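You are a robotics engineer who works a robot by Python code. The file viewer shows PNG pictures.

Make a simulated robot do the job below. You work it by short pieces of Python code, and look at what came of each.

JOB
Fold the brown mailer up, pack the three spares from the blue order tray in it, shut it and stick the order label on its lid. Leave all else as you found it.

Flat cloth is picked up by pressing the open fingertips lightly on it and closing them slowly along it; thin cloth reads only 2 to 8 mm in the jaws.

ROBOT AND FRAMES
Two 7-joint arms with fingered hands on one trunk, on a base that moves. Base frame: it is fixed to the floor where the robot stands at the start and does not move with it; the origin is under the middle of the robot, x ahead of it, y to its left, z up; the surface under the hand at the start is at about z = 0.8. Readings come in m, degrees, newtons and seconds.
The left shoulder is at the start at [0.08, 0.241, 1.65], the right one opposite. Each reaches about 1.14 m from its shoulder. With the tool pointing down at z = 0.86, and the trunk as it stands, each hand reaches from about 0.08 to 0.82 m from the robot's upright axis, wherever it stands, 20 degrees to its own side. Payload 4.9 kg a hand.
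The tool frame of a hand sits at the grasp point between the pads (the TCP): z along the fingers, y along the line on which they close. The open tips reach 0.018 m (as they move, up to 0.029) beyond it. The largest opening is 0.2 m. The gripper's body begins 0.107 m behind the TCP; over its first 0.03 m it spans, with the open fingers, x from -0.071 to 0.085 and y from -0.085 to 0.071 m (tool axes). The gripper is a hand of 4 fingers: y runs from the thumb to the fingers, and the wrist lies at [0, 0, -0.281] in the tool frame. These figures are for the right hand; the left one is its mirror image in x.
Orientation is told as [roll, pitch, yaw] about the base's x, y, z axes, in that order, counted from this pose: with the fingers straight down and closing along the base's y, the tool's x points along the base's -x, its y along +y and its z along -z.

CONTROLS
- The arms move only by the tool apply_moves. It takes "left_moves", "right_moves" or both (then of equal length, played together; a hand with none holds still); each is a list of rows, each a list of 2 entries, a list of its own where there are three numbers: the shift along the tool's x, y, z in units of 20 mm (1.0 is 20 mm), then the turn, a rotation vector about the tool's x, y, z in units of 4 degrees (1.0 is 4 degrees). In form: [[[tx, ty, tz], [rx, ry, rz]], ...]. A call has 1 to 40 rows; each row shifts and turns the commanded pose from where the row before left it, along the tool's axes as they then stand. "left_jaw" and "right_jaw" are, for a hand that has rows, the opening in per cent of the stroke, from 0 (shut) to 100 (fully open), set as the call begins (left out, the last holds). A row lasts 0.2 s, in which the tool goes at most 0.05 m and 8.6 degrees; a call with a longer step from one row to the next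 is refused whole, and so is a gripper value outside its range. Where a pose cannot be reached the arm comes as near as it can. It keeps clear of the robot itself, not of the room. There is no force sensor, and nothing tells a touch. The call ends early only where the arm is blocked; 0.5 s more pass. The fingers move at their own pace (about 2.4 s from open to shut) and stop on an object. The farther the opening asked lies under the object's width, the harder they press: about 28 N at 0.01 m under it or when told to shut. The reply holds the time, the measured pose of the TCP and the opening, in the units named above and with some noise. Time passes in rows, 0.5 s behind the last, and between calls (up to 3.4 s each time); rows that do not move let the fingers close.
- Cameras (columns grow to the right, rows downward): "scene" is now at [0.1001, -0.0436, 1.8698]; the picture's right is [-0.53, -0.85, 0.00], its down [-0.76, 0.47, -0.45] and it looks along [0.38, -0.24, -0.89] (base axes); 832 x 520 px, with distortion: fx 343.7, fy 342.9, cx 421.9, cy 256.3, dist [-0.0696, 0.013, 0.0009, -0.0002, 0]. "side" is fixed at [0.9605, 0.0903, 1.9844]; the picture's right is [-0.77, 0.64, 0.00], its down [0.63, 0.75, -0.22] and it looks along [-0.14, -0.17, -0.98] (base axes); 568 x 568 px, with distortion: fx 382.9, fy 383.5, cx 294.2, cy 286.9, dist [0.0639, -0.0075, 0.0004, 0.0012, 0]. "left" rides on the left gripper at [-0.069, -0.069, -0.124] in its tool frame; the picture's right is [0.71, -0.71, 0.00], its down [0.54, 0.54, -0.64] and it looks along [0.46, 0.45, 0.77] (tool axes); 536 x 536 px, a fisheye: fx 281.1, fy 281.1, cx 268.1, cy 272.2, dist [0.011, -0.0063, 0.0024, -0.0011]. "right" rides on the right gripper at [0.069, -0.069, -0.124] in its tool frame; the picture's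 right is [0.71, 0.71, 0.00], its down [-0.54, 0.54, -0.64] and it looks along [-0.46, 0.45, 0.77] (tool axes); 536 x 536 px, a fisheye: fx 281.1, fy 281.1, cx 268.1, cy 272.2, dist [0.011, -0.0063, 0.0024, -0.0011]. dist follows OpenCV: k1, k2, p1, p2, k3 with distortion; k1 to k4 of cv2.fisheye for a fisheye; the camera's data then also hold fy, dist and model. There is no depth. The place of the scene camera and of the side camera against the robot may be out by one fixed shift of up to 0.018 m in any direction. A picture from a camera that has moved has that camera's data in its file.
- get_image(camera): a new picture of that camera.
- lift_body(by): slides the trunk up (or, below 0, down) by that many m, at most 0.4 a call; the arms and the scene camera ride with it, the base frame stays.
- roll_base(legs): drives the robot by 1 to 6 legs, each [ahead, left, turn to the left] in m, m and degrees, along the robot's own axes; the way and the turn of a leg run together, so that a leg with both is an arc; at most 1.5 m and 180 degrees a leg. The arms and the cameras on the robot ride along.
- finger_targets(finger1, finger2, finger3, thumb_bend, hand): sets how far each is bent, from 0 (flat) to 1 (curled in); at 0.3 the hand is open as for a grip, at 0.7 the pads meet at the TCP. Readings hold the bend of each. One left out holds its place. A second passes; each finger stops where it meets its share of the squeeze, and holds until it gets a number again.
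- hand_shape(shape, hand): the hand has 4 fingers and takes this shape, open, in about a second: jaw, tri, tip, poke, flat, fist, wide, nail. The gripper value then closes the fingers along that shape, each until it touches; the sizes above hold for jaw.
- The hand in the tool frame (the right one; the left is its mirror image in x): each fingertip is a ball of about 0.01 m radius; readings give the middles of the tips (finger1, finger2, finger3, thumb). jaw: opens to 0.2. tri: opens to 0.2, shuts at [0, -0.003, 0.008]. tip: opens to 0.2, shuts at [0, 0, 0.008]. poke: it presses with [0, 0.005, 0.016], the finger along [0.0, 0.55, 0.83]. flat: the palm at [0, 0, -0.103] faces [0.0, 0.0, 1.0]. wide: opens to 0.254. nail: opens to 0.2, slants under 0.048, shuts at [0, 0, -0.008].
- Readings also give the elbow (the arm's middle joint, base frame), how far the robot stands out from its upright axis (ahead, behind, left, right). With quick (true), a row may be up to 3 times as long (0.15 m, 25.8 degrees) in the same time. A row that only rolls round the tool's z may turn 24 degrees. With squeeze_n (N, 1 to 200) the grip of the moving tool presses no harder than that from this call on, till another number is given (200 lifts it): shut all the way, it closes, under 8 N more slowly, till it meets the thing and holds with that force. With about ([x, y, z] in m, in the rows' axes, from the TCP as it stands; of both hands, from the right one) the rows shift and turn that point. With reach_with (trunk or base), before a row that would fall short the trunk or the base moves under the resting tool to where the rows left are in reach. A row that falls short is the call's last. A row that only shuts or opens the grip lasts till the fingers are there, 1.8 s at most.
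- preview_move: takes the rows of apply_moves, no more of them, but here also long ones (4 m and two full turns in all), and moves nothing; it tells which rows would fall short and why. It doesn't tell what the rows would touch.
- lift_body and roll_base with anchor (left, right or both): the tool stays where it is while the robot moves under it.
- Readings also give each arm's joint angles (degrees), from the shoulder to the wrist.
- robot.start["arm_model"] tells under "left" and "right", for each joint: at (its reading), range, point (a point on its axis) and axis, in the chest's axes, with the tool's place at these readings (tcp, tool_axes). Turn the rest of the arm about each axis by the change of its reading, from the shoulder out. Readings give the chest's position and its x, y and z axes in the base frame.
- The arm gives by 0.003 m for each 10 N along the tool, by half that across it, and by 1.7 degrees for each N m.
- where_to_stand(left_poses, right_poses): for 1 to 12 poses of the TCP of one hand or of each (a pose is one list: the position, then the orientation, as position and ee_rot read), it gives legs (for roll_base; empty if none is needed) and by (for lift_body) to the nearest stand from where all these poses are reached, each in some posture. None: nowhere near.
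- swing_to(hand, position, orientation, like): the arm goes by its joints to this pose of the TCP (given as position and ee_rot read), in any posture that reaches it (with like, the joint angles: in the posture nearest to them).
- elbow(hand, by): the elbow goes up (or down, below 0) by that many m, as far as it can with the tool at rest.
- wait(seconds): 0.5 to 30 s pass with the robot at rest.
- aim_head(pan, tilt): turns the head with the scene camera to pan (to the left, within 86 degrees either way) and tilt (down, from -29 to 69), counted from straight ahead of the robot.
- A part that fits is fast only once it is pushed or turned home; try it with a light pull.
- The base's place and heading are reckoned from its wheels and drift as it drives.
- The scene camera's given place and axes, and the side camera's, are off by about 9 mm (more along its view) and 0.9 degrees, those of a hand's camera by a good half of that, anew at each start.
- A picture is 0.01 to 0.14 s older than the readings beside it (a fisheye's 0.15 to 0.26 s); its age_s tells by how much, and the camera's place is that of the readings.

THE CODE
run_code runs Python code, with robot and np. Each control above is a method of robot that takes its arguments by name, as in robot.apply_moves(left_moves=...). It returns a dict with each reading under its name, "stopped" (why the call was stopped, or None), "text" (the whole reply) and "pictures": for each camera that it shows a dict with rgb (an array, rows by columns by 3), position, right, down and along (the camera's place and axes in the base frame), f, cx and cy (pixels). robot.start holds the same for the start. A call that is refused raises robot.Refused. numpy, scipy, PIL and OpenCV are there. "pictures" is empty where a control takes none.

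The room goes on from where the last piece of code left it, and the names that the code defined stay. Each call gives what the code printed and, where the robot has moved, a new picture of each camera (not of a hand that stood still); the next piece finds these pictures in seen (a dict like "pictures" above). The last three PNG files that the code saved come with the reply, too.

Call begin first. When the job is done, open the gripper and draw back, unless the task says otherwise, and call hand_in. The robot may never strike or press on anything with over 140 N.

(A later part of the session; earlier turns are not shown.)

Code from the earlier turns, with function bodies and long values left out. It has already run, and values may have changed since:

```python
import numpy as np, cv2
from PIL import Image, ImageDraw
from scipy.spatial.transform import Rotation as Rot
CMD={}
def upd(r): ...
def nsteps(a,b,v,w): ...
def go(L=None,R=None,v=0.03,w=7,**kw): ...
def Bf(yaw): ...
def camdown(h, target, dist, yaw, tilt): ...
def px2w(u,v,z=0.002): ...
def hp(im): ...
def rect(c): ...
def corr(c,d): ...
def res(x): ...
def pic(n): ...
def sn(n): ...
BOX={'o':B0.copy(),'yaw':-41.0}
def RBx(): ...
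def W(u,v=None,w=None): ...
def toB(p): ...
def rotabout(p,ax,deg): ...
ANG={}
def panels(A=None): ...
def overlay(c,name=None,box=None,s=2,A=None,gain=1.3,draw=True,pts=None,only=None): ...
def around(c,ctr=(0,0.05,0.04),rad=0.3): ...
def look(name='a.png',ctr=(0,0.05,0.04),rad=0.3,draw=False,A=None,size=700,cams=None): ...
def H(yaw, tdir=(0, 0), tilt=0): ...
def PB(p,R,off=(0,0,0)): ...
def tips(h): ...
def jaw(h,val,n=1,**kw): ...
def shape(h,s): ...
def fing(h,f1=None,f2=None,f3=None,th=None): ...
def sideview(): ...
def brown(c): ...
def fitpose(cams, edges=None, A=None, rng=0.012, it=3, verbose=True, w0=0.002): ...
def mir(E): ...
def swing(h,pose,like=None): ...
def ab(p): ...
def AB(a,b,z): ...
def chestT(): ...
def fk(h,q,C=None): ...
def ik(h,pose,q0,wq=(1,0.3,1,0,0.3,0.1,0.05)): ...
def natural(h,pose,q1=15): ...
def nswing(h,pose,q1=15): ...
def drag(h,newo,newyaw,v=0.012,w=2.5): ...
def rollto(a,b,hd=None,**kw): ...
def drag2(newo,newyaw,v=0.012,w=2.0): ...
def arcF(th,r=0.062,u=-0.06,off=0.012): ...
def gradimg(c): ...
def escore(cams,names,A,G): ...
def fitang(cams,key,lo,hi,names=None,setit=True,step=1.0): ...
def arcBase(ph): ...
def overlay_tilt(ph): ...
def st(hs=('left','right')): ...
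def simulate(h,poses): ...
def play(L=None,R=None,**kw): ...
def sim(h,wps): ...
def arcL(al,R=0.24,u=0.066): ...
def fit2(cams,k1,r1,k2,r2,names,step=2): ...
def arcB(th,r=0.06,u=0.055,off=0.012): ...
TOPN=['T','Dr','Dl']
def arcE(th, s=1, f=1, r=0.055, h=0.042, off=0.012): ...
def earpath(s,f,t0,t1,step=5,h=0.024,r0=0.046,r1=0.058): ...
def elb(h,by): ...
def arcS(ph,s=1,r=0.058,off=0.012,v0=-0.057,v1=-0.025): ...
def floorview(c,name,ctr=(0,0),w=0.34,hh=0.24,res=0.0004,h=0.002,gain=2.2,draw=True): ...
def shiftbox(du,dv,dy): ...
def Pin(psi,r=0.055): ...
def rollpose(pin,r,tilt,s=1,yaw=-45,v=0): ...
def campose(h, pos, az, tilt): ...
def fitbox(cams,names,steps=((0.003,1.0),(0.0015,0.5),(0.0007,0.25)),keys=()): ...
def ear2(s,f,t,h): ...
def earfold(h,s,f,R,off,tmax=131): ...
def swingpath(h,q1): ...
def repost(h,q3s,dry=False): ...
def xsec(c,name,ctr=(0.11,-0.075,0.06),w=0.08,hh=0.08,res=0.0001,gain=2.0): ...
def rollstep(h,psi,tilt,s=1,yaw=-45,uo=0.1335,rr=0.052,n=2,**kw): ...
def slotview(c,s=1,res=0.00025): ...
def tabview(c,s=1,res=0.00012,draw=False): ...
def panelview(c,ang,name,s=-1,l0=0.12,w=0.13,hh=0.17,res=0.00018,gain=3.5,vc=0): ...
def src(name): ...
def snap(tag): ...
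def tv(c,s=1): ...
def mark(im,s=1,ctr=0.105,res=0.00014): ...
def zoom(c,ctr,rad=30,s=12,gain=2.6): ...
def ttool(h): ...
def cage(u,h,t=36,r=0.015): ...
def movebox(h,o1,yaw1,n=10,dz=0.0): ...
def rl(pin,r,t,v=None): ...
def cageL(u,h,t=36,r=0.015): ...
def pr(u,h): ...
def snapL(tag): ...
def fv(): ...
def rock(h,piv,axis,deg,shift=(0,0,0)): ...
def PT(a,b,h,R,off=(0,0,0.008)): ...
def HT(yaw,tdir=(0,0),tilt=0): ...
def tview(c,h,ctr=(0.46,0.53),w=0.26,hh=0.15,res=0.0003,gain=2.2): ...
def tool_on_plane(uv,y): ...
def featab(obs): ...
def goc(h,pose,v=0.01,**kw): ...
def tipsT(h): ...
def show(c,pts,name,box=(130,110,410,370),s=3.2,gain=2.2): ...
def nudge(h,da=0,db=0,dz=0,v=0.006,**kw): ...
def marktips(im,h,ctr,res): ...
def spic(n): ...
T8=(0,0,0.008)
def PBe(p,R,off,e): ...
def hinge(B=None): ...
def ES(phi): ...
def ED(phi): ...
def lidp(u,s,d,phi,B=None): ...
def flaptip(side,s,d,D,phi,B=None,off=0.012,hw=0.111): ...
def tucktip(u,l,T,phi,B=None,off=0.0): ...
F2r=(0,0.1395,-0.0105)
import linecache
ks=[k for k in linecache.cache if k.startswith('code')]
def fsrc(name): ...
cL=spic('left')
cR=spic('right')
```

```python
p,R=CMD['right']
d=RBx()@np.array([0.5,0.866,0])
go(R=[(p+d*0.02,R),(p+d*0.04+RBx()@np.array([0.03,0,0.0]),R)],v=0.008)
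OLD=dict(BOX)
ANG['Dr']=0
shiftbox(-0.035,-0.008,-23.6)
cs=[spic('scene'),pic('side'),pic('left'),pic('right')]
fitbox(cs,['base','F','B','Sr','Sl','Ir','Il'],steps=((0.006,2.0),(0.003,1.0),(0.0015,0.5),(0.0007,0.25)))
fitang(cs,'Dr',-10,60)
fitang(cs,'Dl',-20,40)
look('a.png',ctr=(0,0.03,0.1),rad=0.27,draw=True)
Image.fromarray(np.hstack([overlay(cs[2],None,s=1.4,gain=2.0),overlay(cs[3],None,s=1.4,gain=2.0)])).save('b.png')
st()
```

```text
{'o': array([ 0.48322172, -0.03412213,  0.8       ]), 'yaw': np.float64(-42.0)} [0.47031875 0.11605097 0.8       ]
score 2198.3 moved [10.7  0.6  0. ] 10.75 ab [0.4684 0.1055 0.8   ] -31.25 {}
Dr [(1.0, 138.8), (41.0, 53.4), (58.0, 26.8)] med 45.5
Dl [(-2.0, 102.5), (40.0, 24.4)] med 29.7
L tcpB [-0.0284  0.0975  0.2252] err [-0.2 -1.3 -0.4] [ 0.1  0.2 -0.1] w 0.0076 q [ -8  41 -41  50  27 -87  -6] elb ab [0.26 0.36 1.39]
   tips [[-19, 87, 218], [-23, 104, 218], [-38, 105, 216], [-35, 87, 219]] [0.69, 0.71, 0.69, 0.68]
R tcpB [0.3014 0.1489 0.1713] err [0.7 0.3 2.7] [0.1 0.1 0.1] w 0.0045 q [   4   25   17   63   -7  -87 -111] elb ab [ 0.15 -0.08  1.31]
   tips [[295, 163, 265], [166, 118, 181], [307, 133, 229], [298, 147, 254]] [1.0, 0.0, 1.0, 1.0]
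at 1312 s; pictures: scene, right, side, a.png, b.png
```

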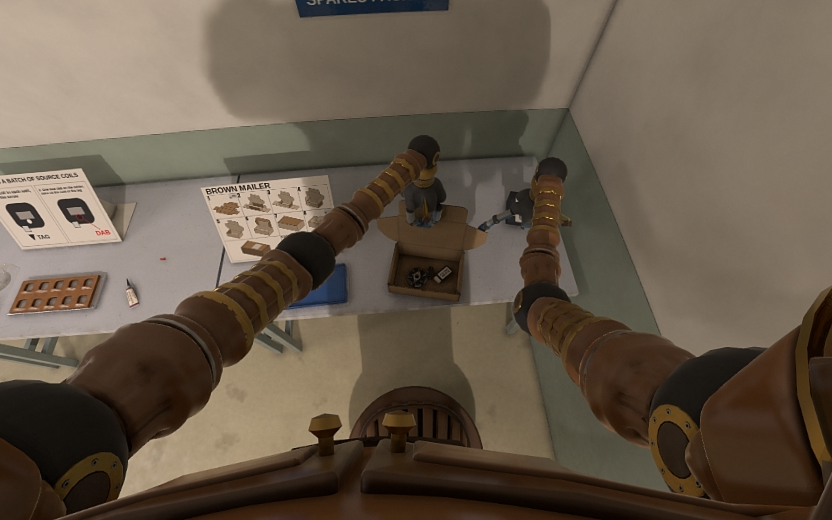

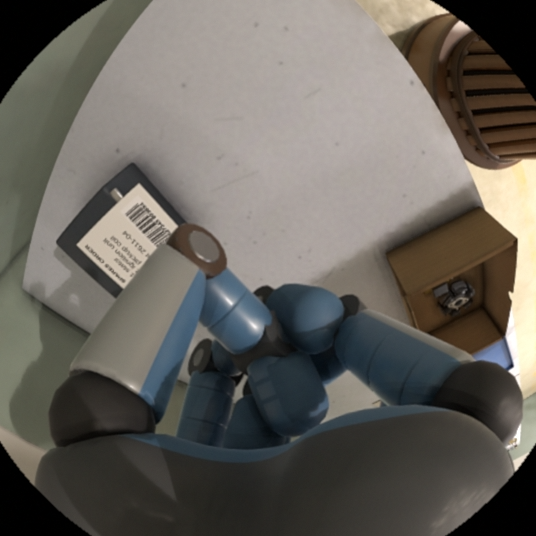

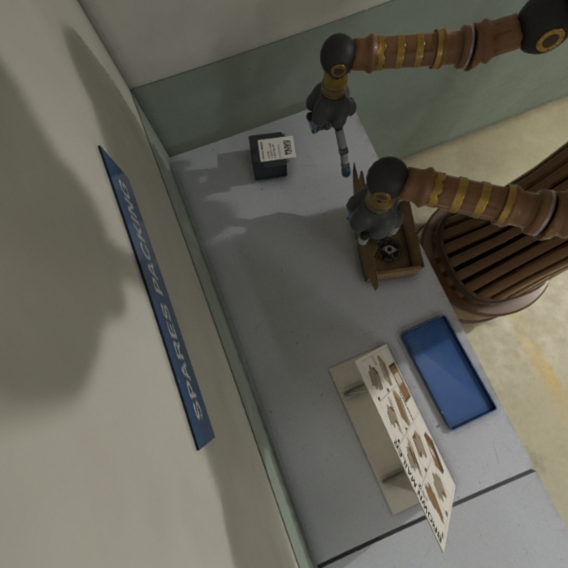

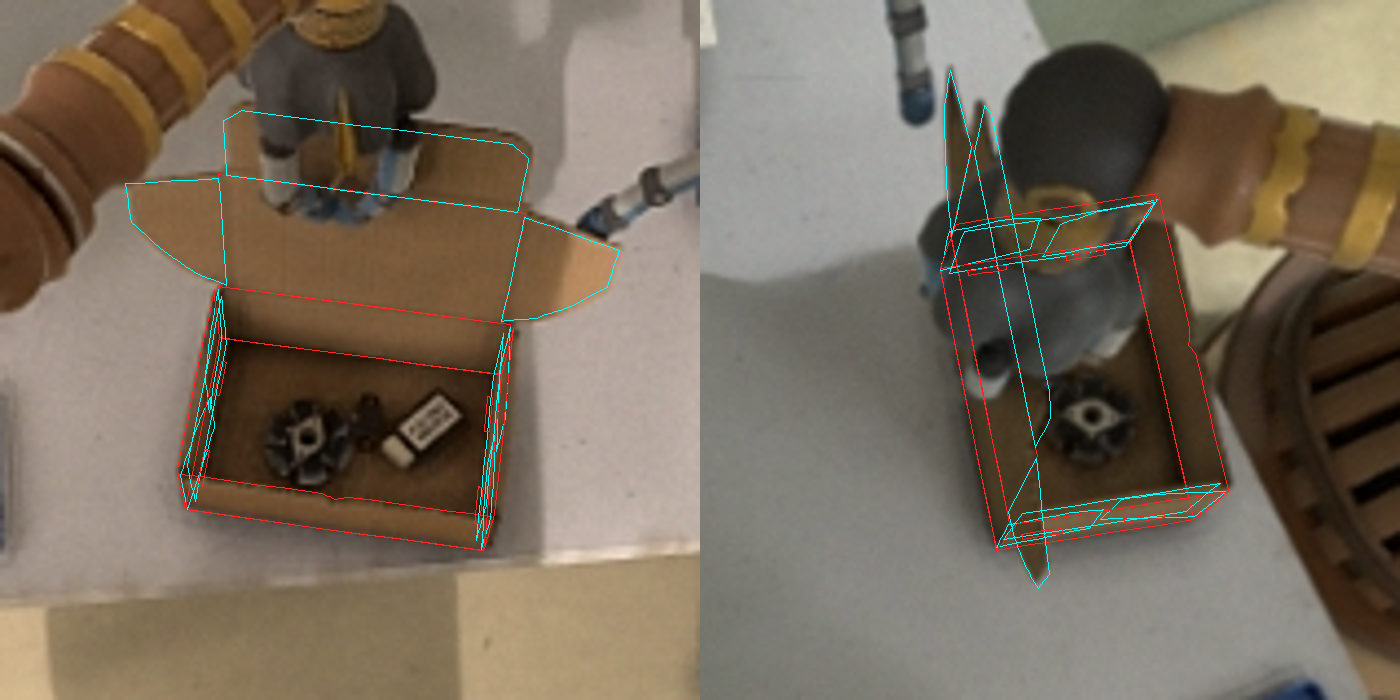

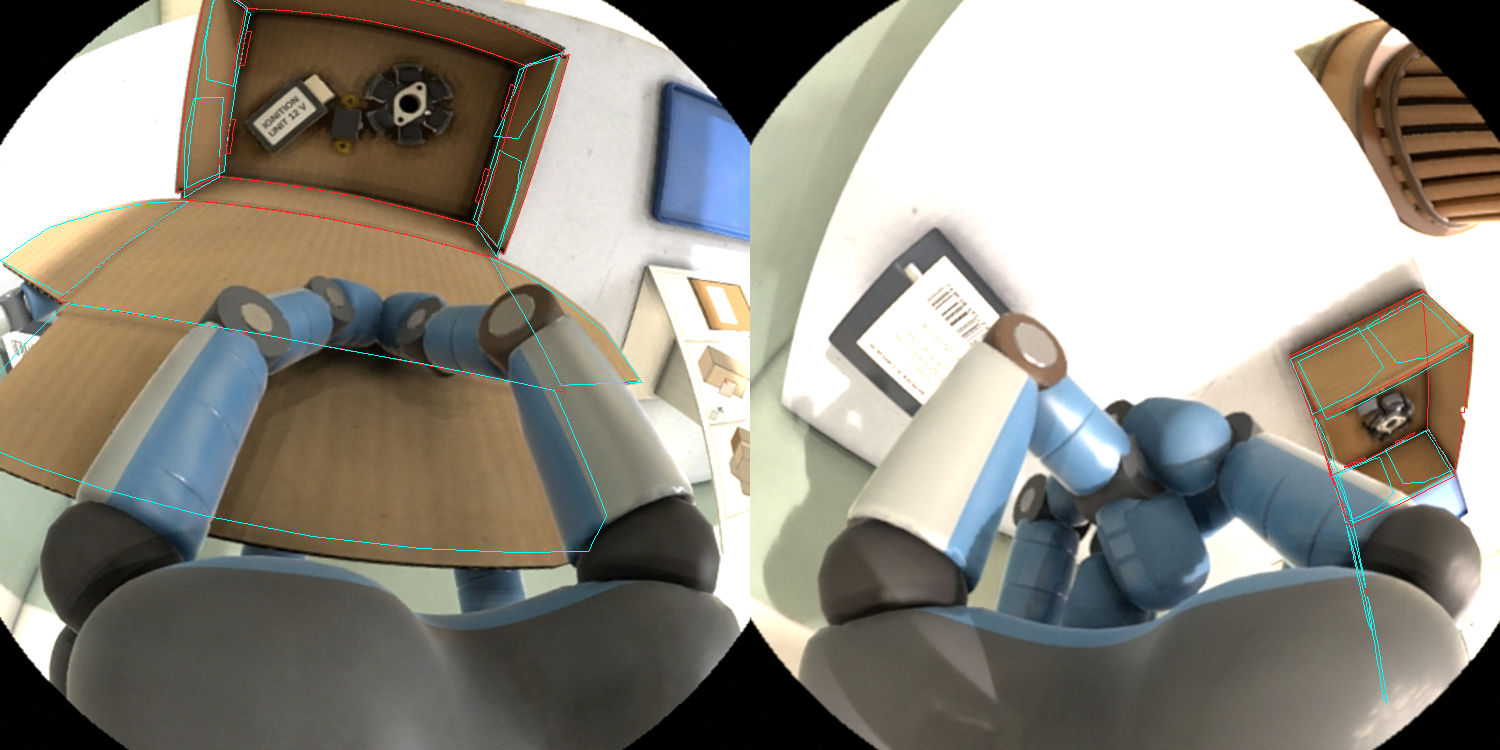

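```python
ANG['Dr']=0; ANG['Dl']=0
jaw('left',0,n=6,squeeze_n=30)
BODY=['base','F','B','Sr','Sl','Ir','Il']
def refit(keys=(),big=True,extra=[]):
    cs=[spic('scene'),pic('side'),pic('left'),pic('right')]
    fitbox(cs,BODY+extra,steps=(((0.006,2.0),) if big else ())+((0.003,1.0),(0.0015,0.5),(0.0007,0.25)),keys=keys)
    return cs
def views(cs,ctr=(0,0.03,0.1),rad=0.27,draw=True,gain=2.0):
    look('a.png',ctr=ctr,rad=rad,draw=draw,cams={'scene':cs[0],'side':cs[1]})
    Image.fromarray(np.hstack([overlay(cs[2],None,s=1.4,gain=gain,draw=draw),overlay(cs[3],None,s=1.4,gain=gain,draw=draw)])).save('b.png')
cs=refit(); views(cs); st()
```

```text
score 2170.8 moved [0.7 0.7 0. ] 0.25 ab [0.4689 0.1046 0.8   ] -31.0 {}
L tcpB [-0.0288  0.0968  0.2252] err [-0.2 -1.4 -0.4] [ 0.1 -0.1 -0.1] w 0.0082 q [ -7  41 -41  50  27 -87  -6] elb ab [0.25 0.36 1.39]
   tips [[-20, 87, 219], [-23, 103, 218], [-37, 103, 217], [-34, 87, 220]] [0.7, 0.71, 0.7, 0.67]
R tcpB [0.3014 0.1468 0.1713] err [0.8 0.2 2.7] [0.1 0.1 0.1] w 0.0045 q [   4   25   17   63   -7  -87 -111] elb ab [ 0.15 -0.08  1.31]
   tips [[296, 161, 265], [165, 116, 181], [307, 131, 229], [298, 146, 255]] [1.0, 0.0, 1.0, 1.0]
at 1314 s; pictures: scene, side, a.png, b.png
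```

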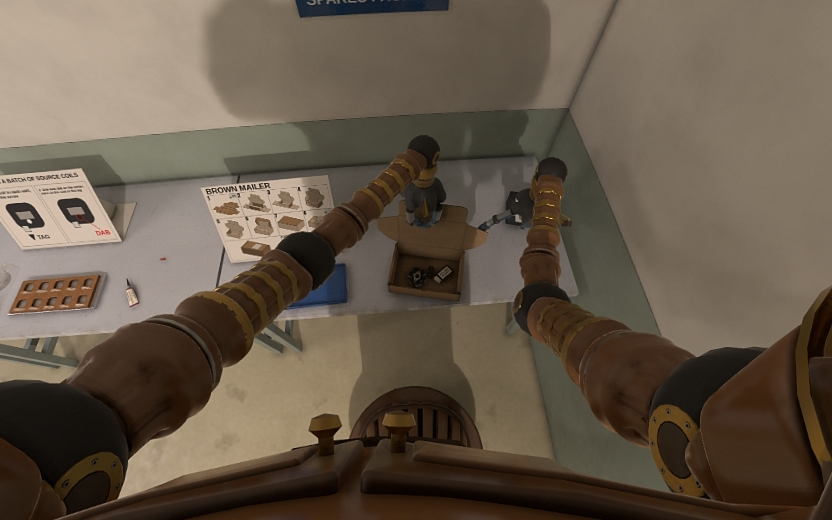

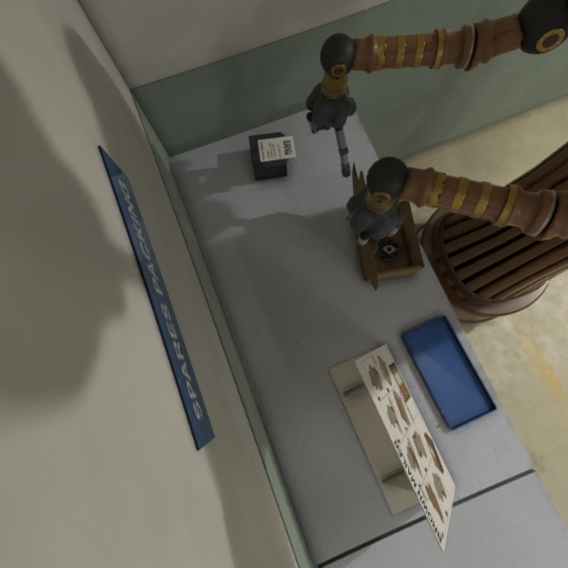

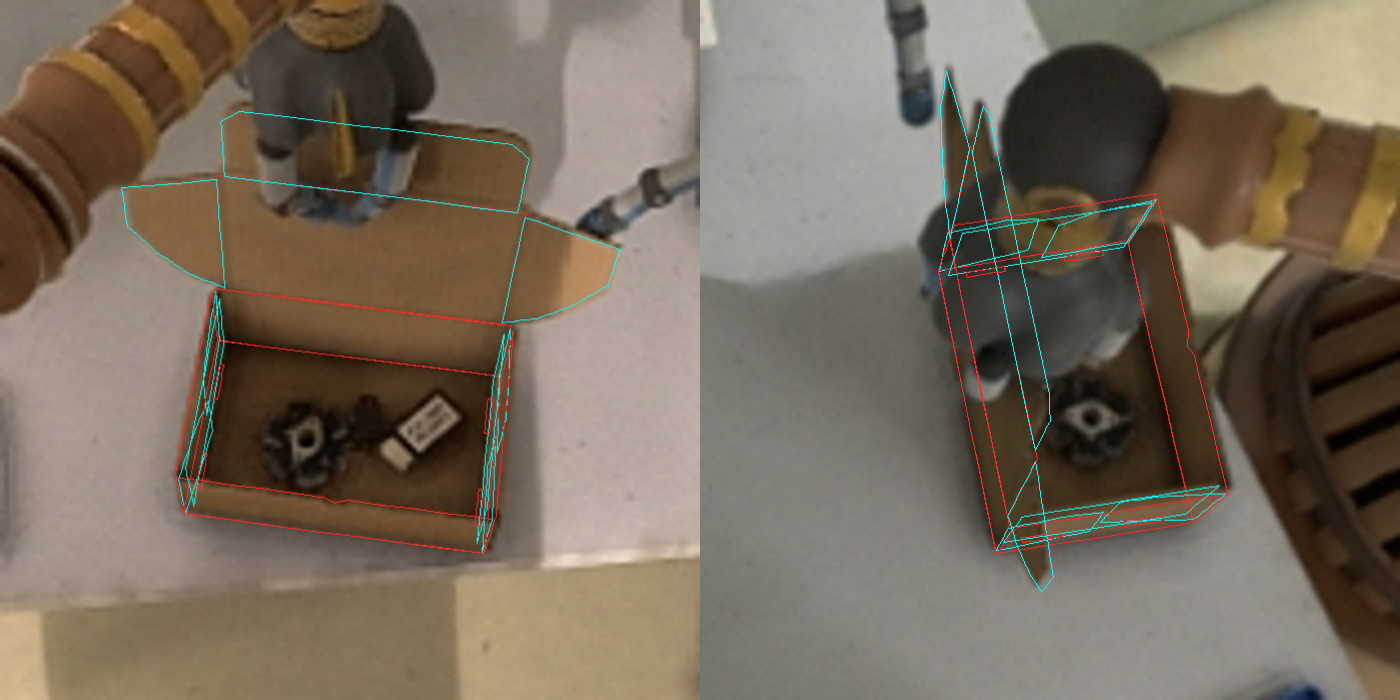

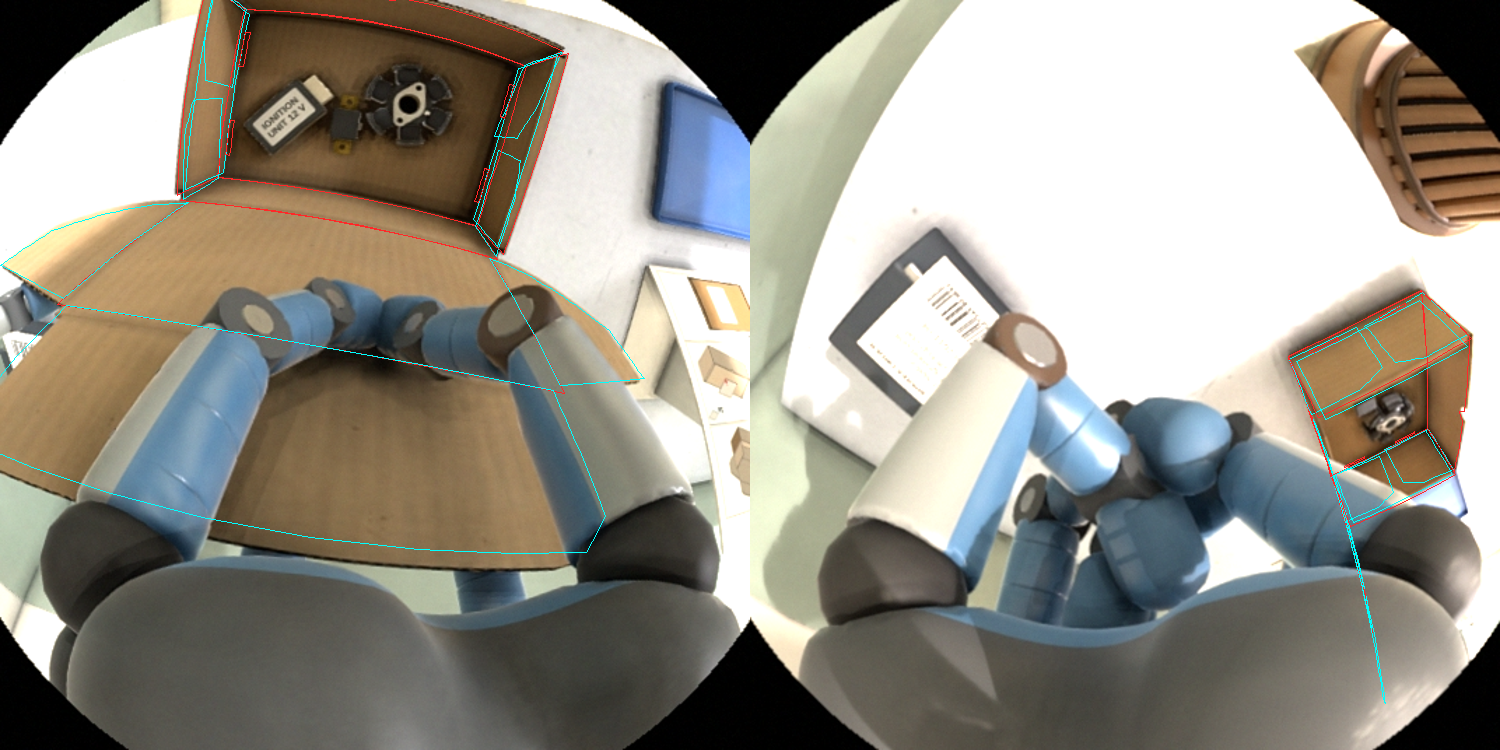

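```python
def Rz(d): return Rot.from_euler('z',d,degrees=True).as_matrix()
p,R=CMD['right']; ea=AB(1,0,0)-AB(0,0,0); eb=AB(0,1,0)-AB(0,0,0)
go(R=[(p+ea*0.03+np.array([0,0,0.02]),R)],v=0.015)
def turnpinch(h,deg,shift=(0,0,0),n=None):
    p,R=CMD[h]; n=n or max(2,int(abs(deg)/2))
    play(**{h[0].upper():[(p+np.array(shift)*f,Rz(deg*f)@R) for f in np.linspace(1/n,1,n)]},tol=0.03)
def rotbox(piv,deg):
    BOX['o']=piv+Rz(deg)@(BOX['o']-piv); BOX['o'][2]=0.8; BOX['yaw']+=deg
turnpinch('left',14)
rotbox(CMD['left'][0],10)
cs=refit(); views(cs); st()
```

```text
score 2227.0 moved [5.2 2.6 0. ] 4.0 ab [0.4741 0.0818 0.8   ] -17.0 {}
L tcpB [-0.0277  0.0962  0.2255] err [-0.9 -1.2 -0.1] [ 0.1 -0.1 -0.3] w 0.0082 q [ -8  40 -38  51  26 -87   7] elb ab [0.25 0.36 1.38]
   tips [[-19, 86, 219], [-23, 103, 217], [-36, 103, 217], [-33, 87, 220]] [0.7, 0.71, 0.7, 0.67]
R tcpB [0.305  0.0954 0.1919] err [0.2 0.7 3.3] [ 0.1  0.1 -0.1] w 0.0044 q [   4   29   16   59   -8  -87 -110] elb ab [ 0.18 -0.08  1.33]
   tips [[302, 112, 286], [166, 98, 202], [307, 78, 249], [301, 95, 275]] [1.0, 0.07, 1.0, 1.0]
at 1318 s; pictures: scene, right, left, side, a.png, b.png
```

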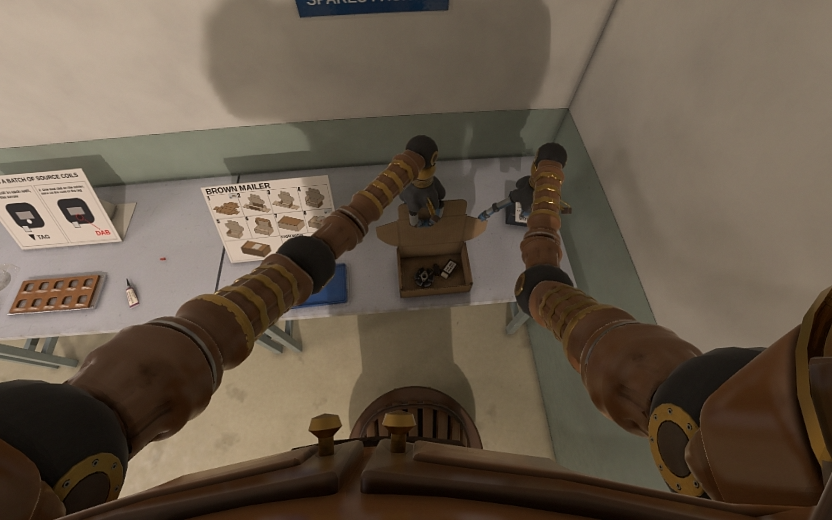

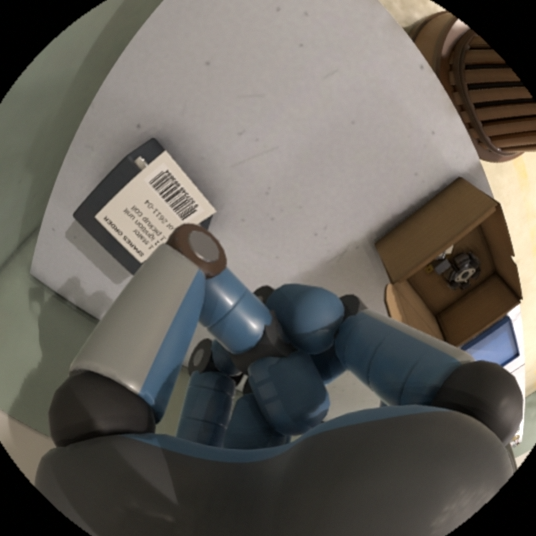

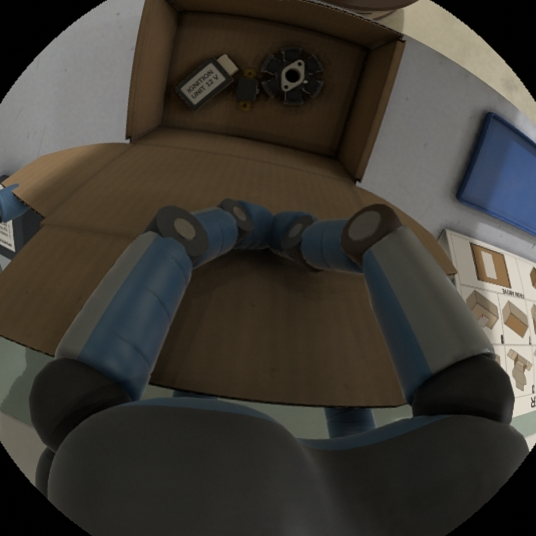

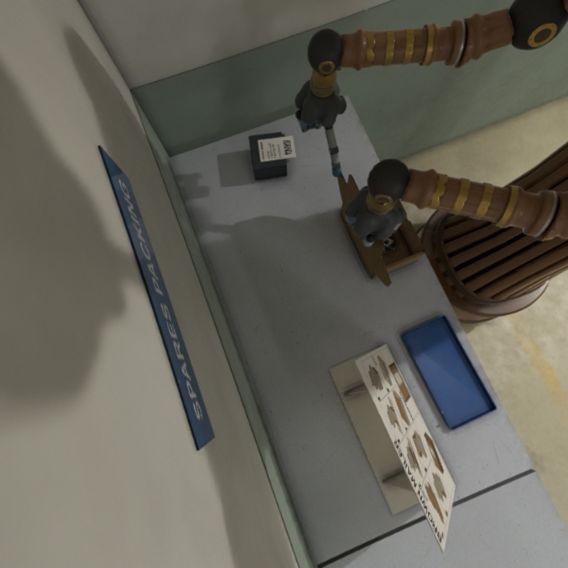

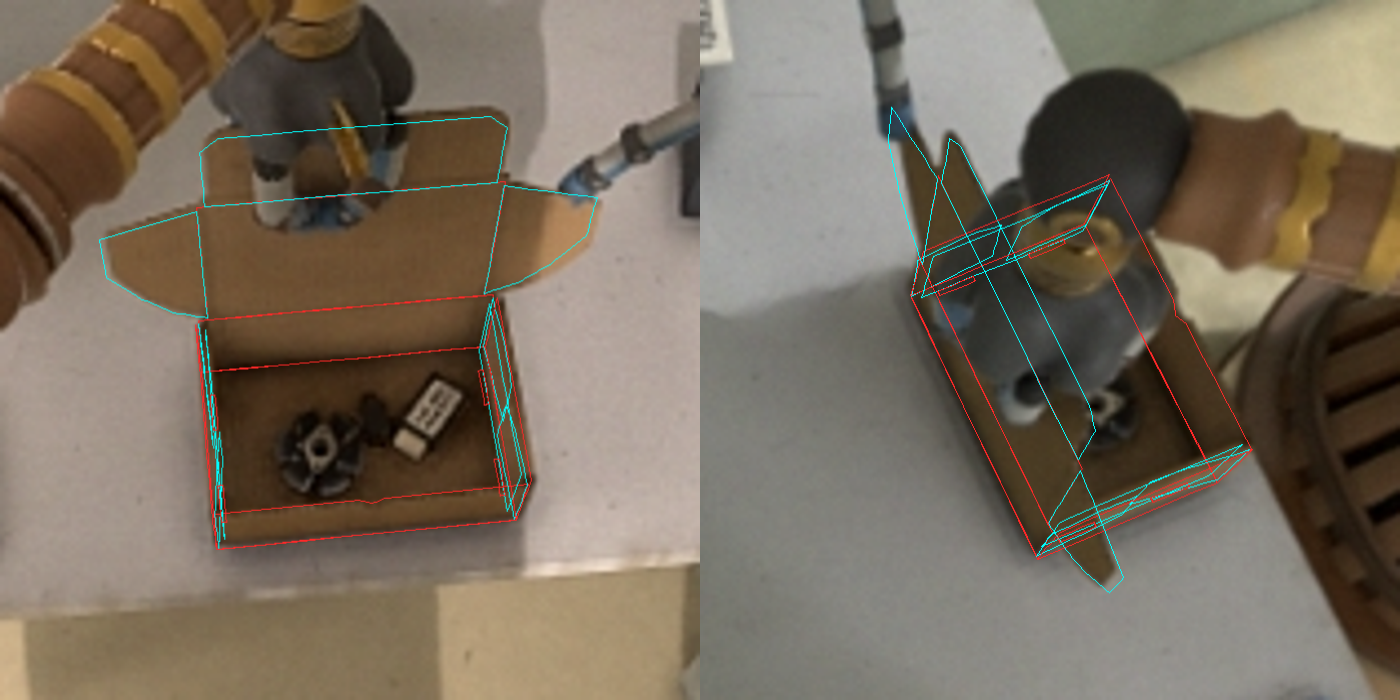

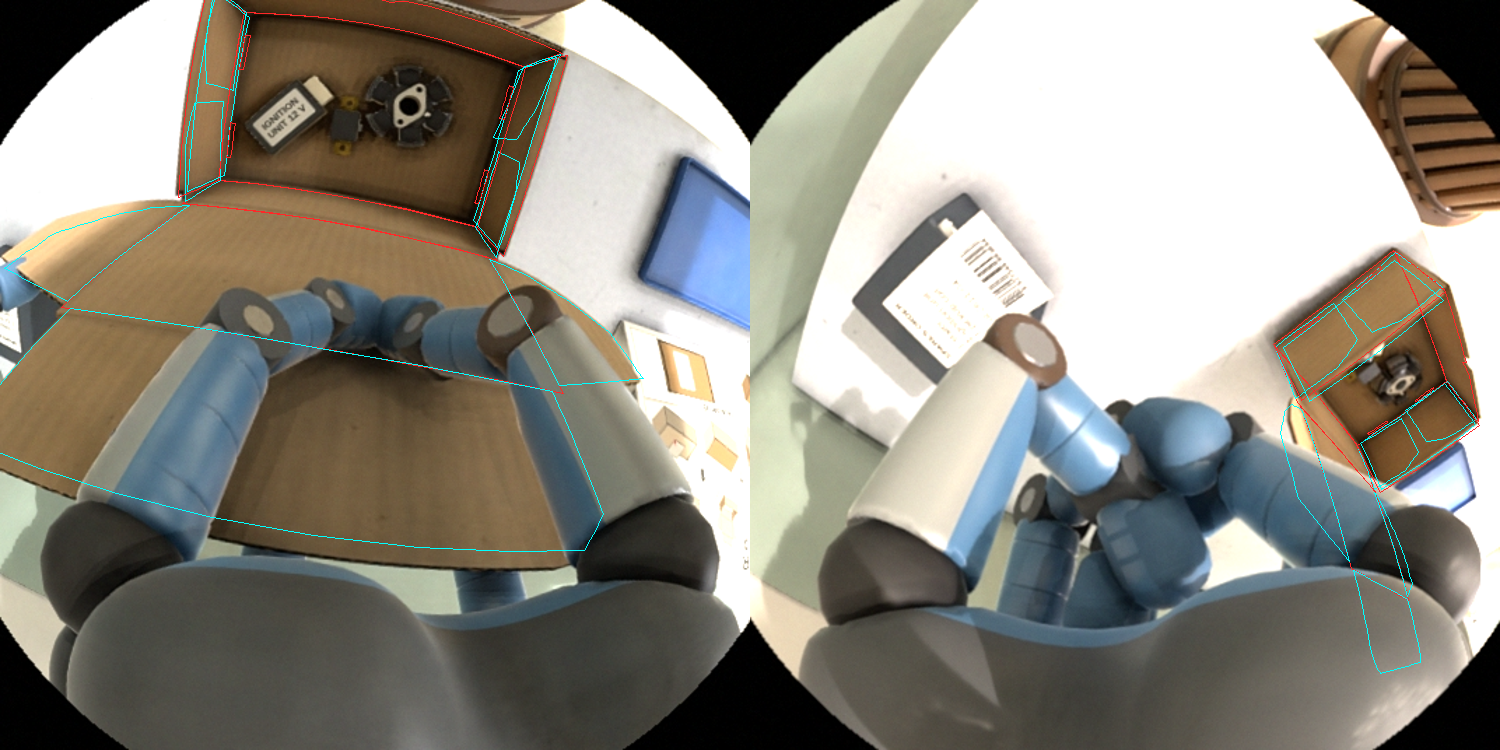

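```python
p,R=CMD['right']
go(R=[(p+RBx()@np.array([0.0,0.025,0.0]),R)],v=0.008)
jaw('left',22,n=5)
upd(robot.wait(seconds=0.6))
cs=refit(big=False)
fitang(cs,'L',-15,15,['L','T','Dr','Dl'],step=0.5)
fitang(cs,'Dr',-10,40); fitang(cs,'Dl',-20,40); fitang(cs,'T',-20,30)
views(cs); st()
```

```text
score 2276.9 moved [5.3 0.7 0. ] 1.75 ab [0.475  0.0766 0.8   ] -15.25 {}
L [(-1.5, 506.4), (-10.0, 334.0), (14.0, 312.0)] med 326.9
Dr [(4.0, 152.7)] med 68.7
Dl [(2.0, 121.2), (40.0, 41.8)] med 52.3
T [(1.0, 158.1), (-11.0, 103.5), (18.0, 95.2)] med 95.8
L tcpB [-0.0309  0.097   0.2273] err [-1.8 -0.5  1.7] [ 0.  -0.1  0.1] w 0.044 q [ -8  40 -38  51  26 -87   7] elb ab [0.25 0.36 1.38]
   tips [[-5, 78, 221], [-12, 122, 218], [-57, 114, 218], [-48, 72, 221]] [0.61, 0.61, 0.61, 0.61]
R tcpB [0.303  0.1089 0.1909] err [ 0.  -0.8  2.3] [0.1 0.1 0.1] w 0.0046 q [   5   33   16   53   -8  -85 -109] elb ab [ 0.2  -0.09  1.35]
   tips [[301, 124, 286], [162, 116, 201], [304, 92, 248], [299, 109, 274]] [1.0, 0.0, 1.0, 1.0]
at 1322 s; pictures: scene, right, left, side, a.png, b.png
```

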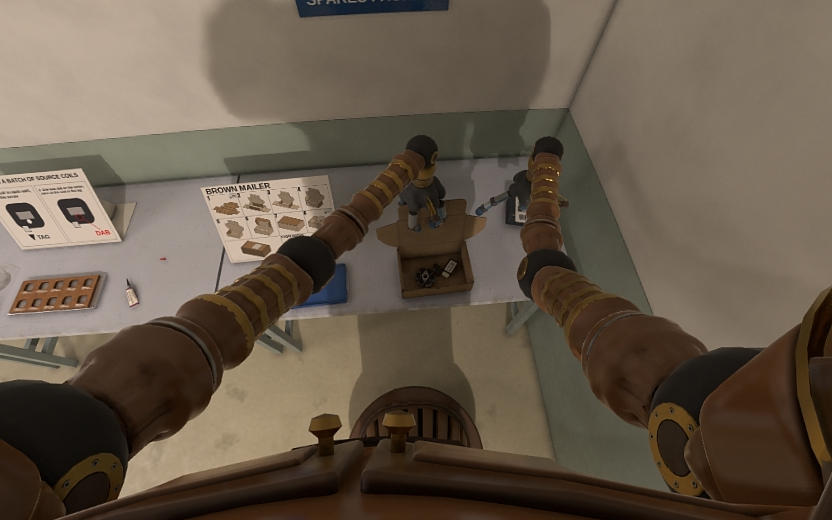

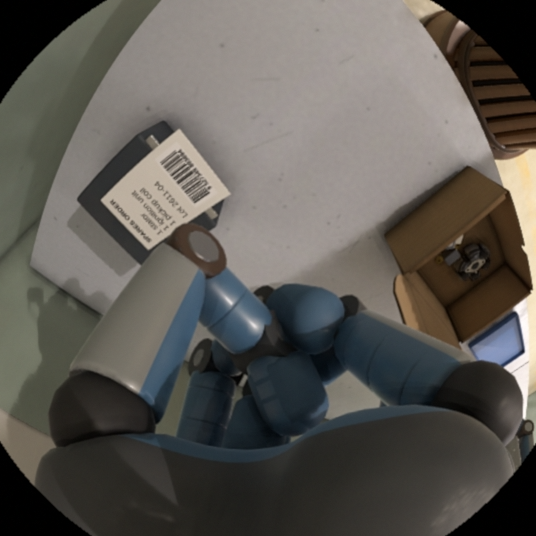

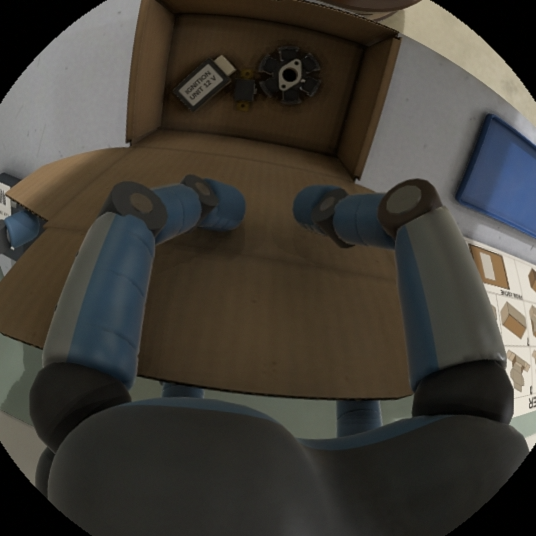

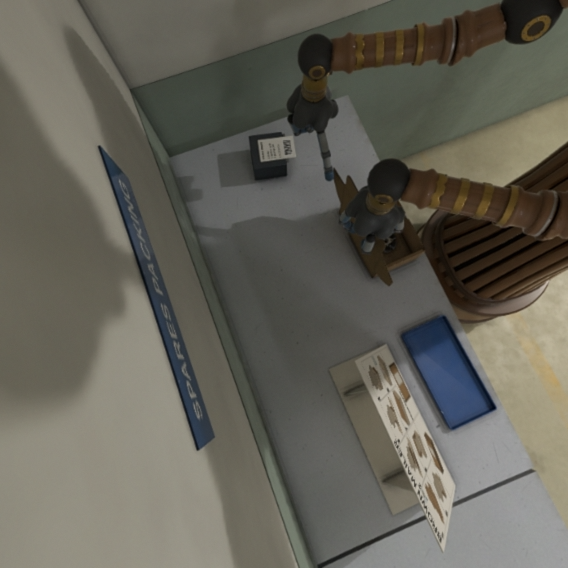

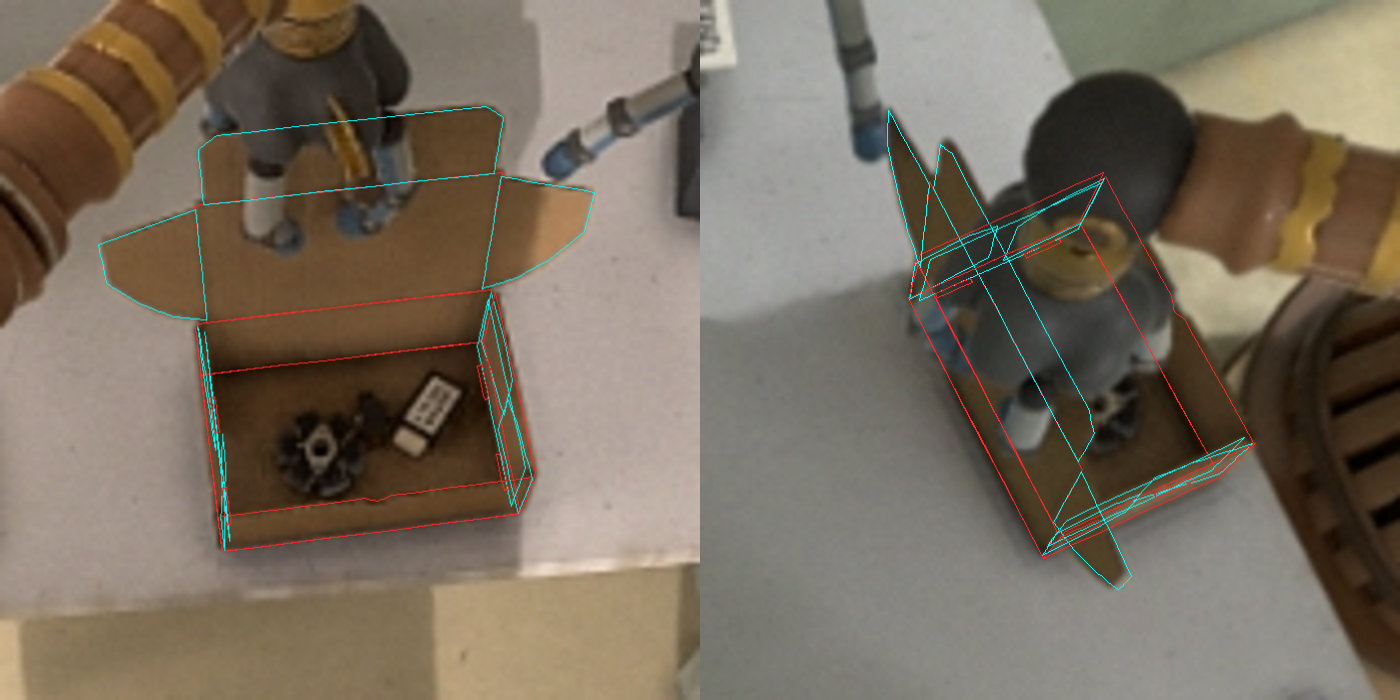

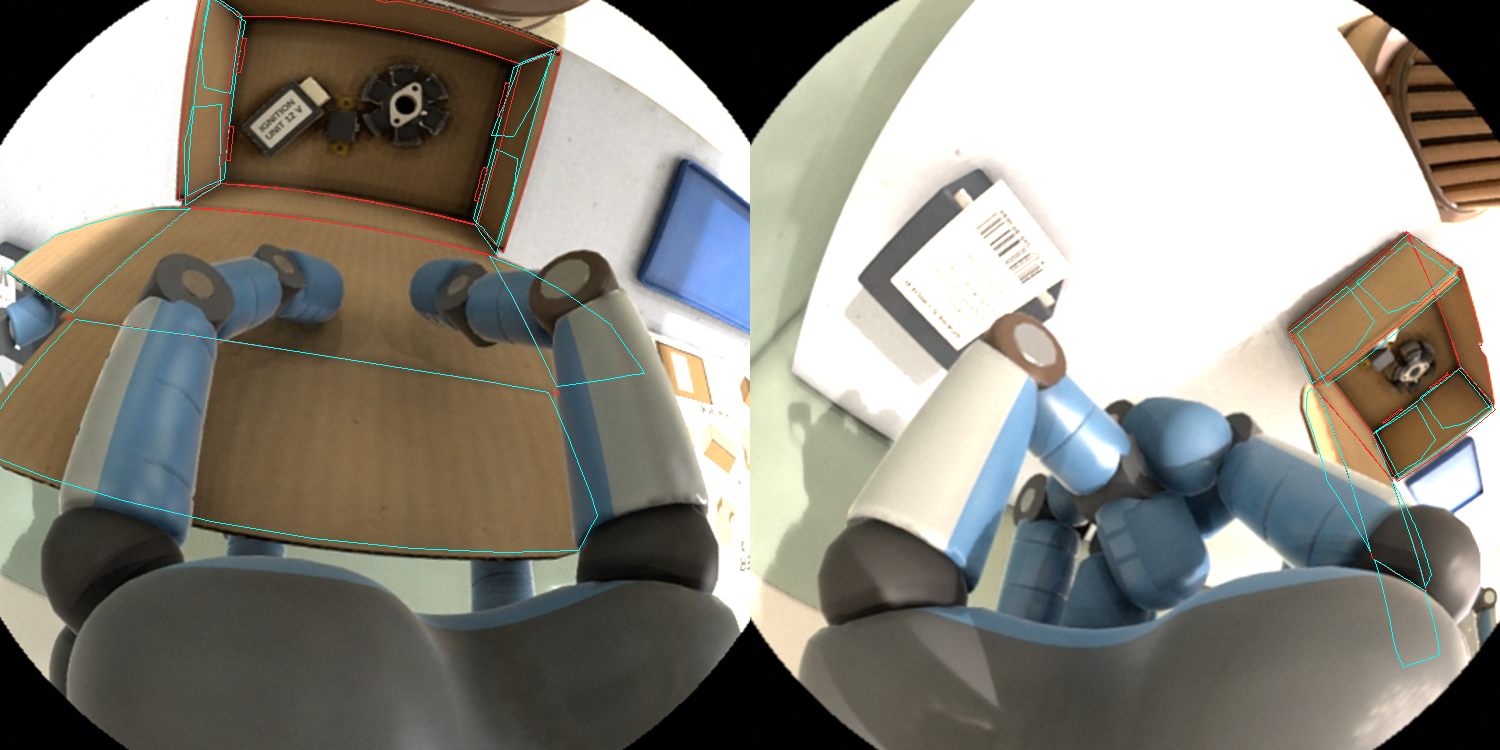

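```python
ph=95.5
Rpn=H(-135,(0,-1),5.5)
eL=goc('left',PB(lidp(0.045,0.137,0,ph),Rpn,T8),v=0.015)
jaw('left',0,n=8,squeeze_n=30)
st(['left'])
p,R=CMD['left']
go(L=[(p+R@np.array([0,0,0.004]),R)],v=0.002)
RR0=H(0)
eR=goc('right',PB(flaptip(1,0.092,0.055,-14,ph),RR0,F2r),v=0.012)
cs=refit(big=False); views(cs); st()
```

```text
L tcpB [0.0433 0.0969 0.2241] err [-0.6  0.4  0.5] [0.1 0.2 0.2] w 0.0065 q [-21  52 -36  26  32 -78  -4] elb ab [0.28 0.27 1.46]
   tips [[51, 90, 217], [51, 105, 217], [36, 105, 216], [37, 90, 217]] [0.7, 0.7, 0.7, 0.69]
score 2424.1 moved [-0.   1.5  0. ] -0.25 ab [0.4765 0.0766 0.8   ] -15.5 {}
L tcpB [0.0423 0.0982 0.2228] err [-1.2  3.3  3.2] [0.2 0.2 0.2] w 0.0066 q [-22  53 -35  22  32 -76  -5] elb ab [0.28 0.26 1.47]
   tips [[50, 91, 215], [50, 106, 216], [35, 106, 215], [36, 91, 216]] [0.7, 0.7, 0.7, 0.69]
R tcpB [0.3014 0.1172 0.1591] err [ 1.2 -1.1  1.8] [ 0.3  0.3 -0.3] w 0.0048 q [   6   37   15   42   -9  -78 -111] elb ab [ 0.22 -0.1   1.37]
   tips [[299, 132, 254], [160, 117, 170], [304, 100, 217], [298, 117, 242]] [1.0, 0.0, 1.0, 1.0]
at 1331 s; pictures: scene, right, left, side, a.png, b.png
```

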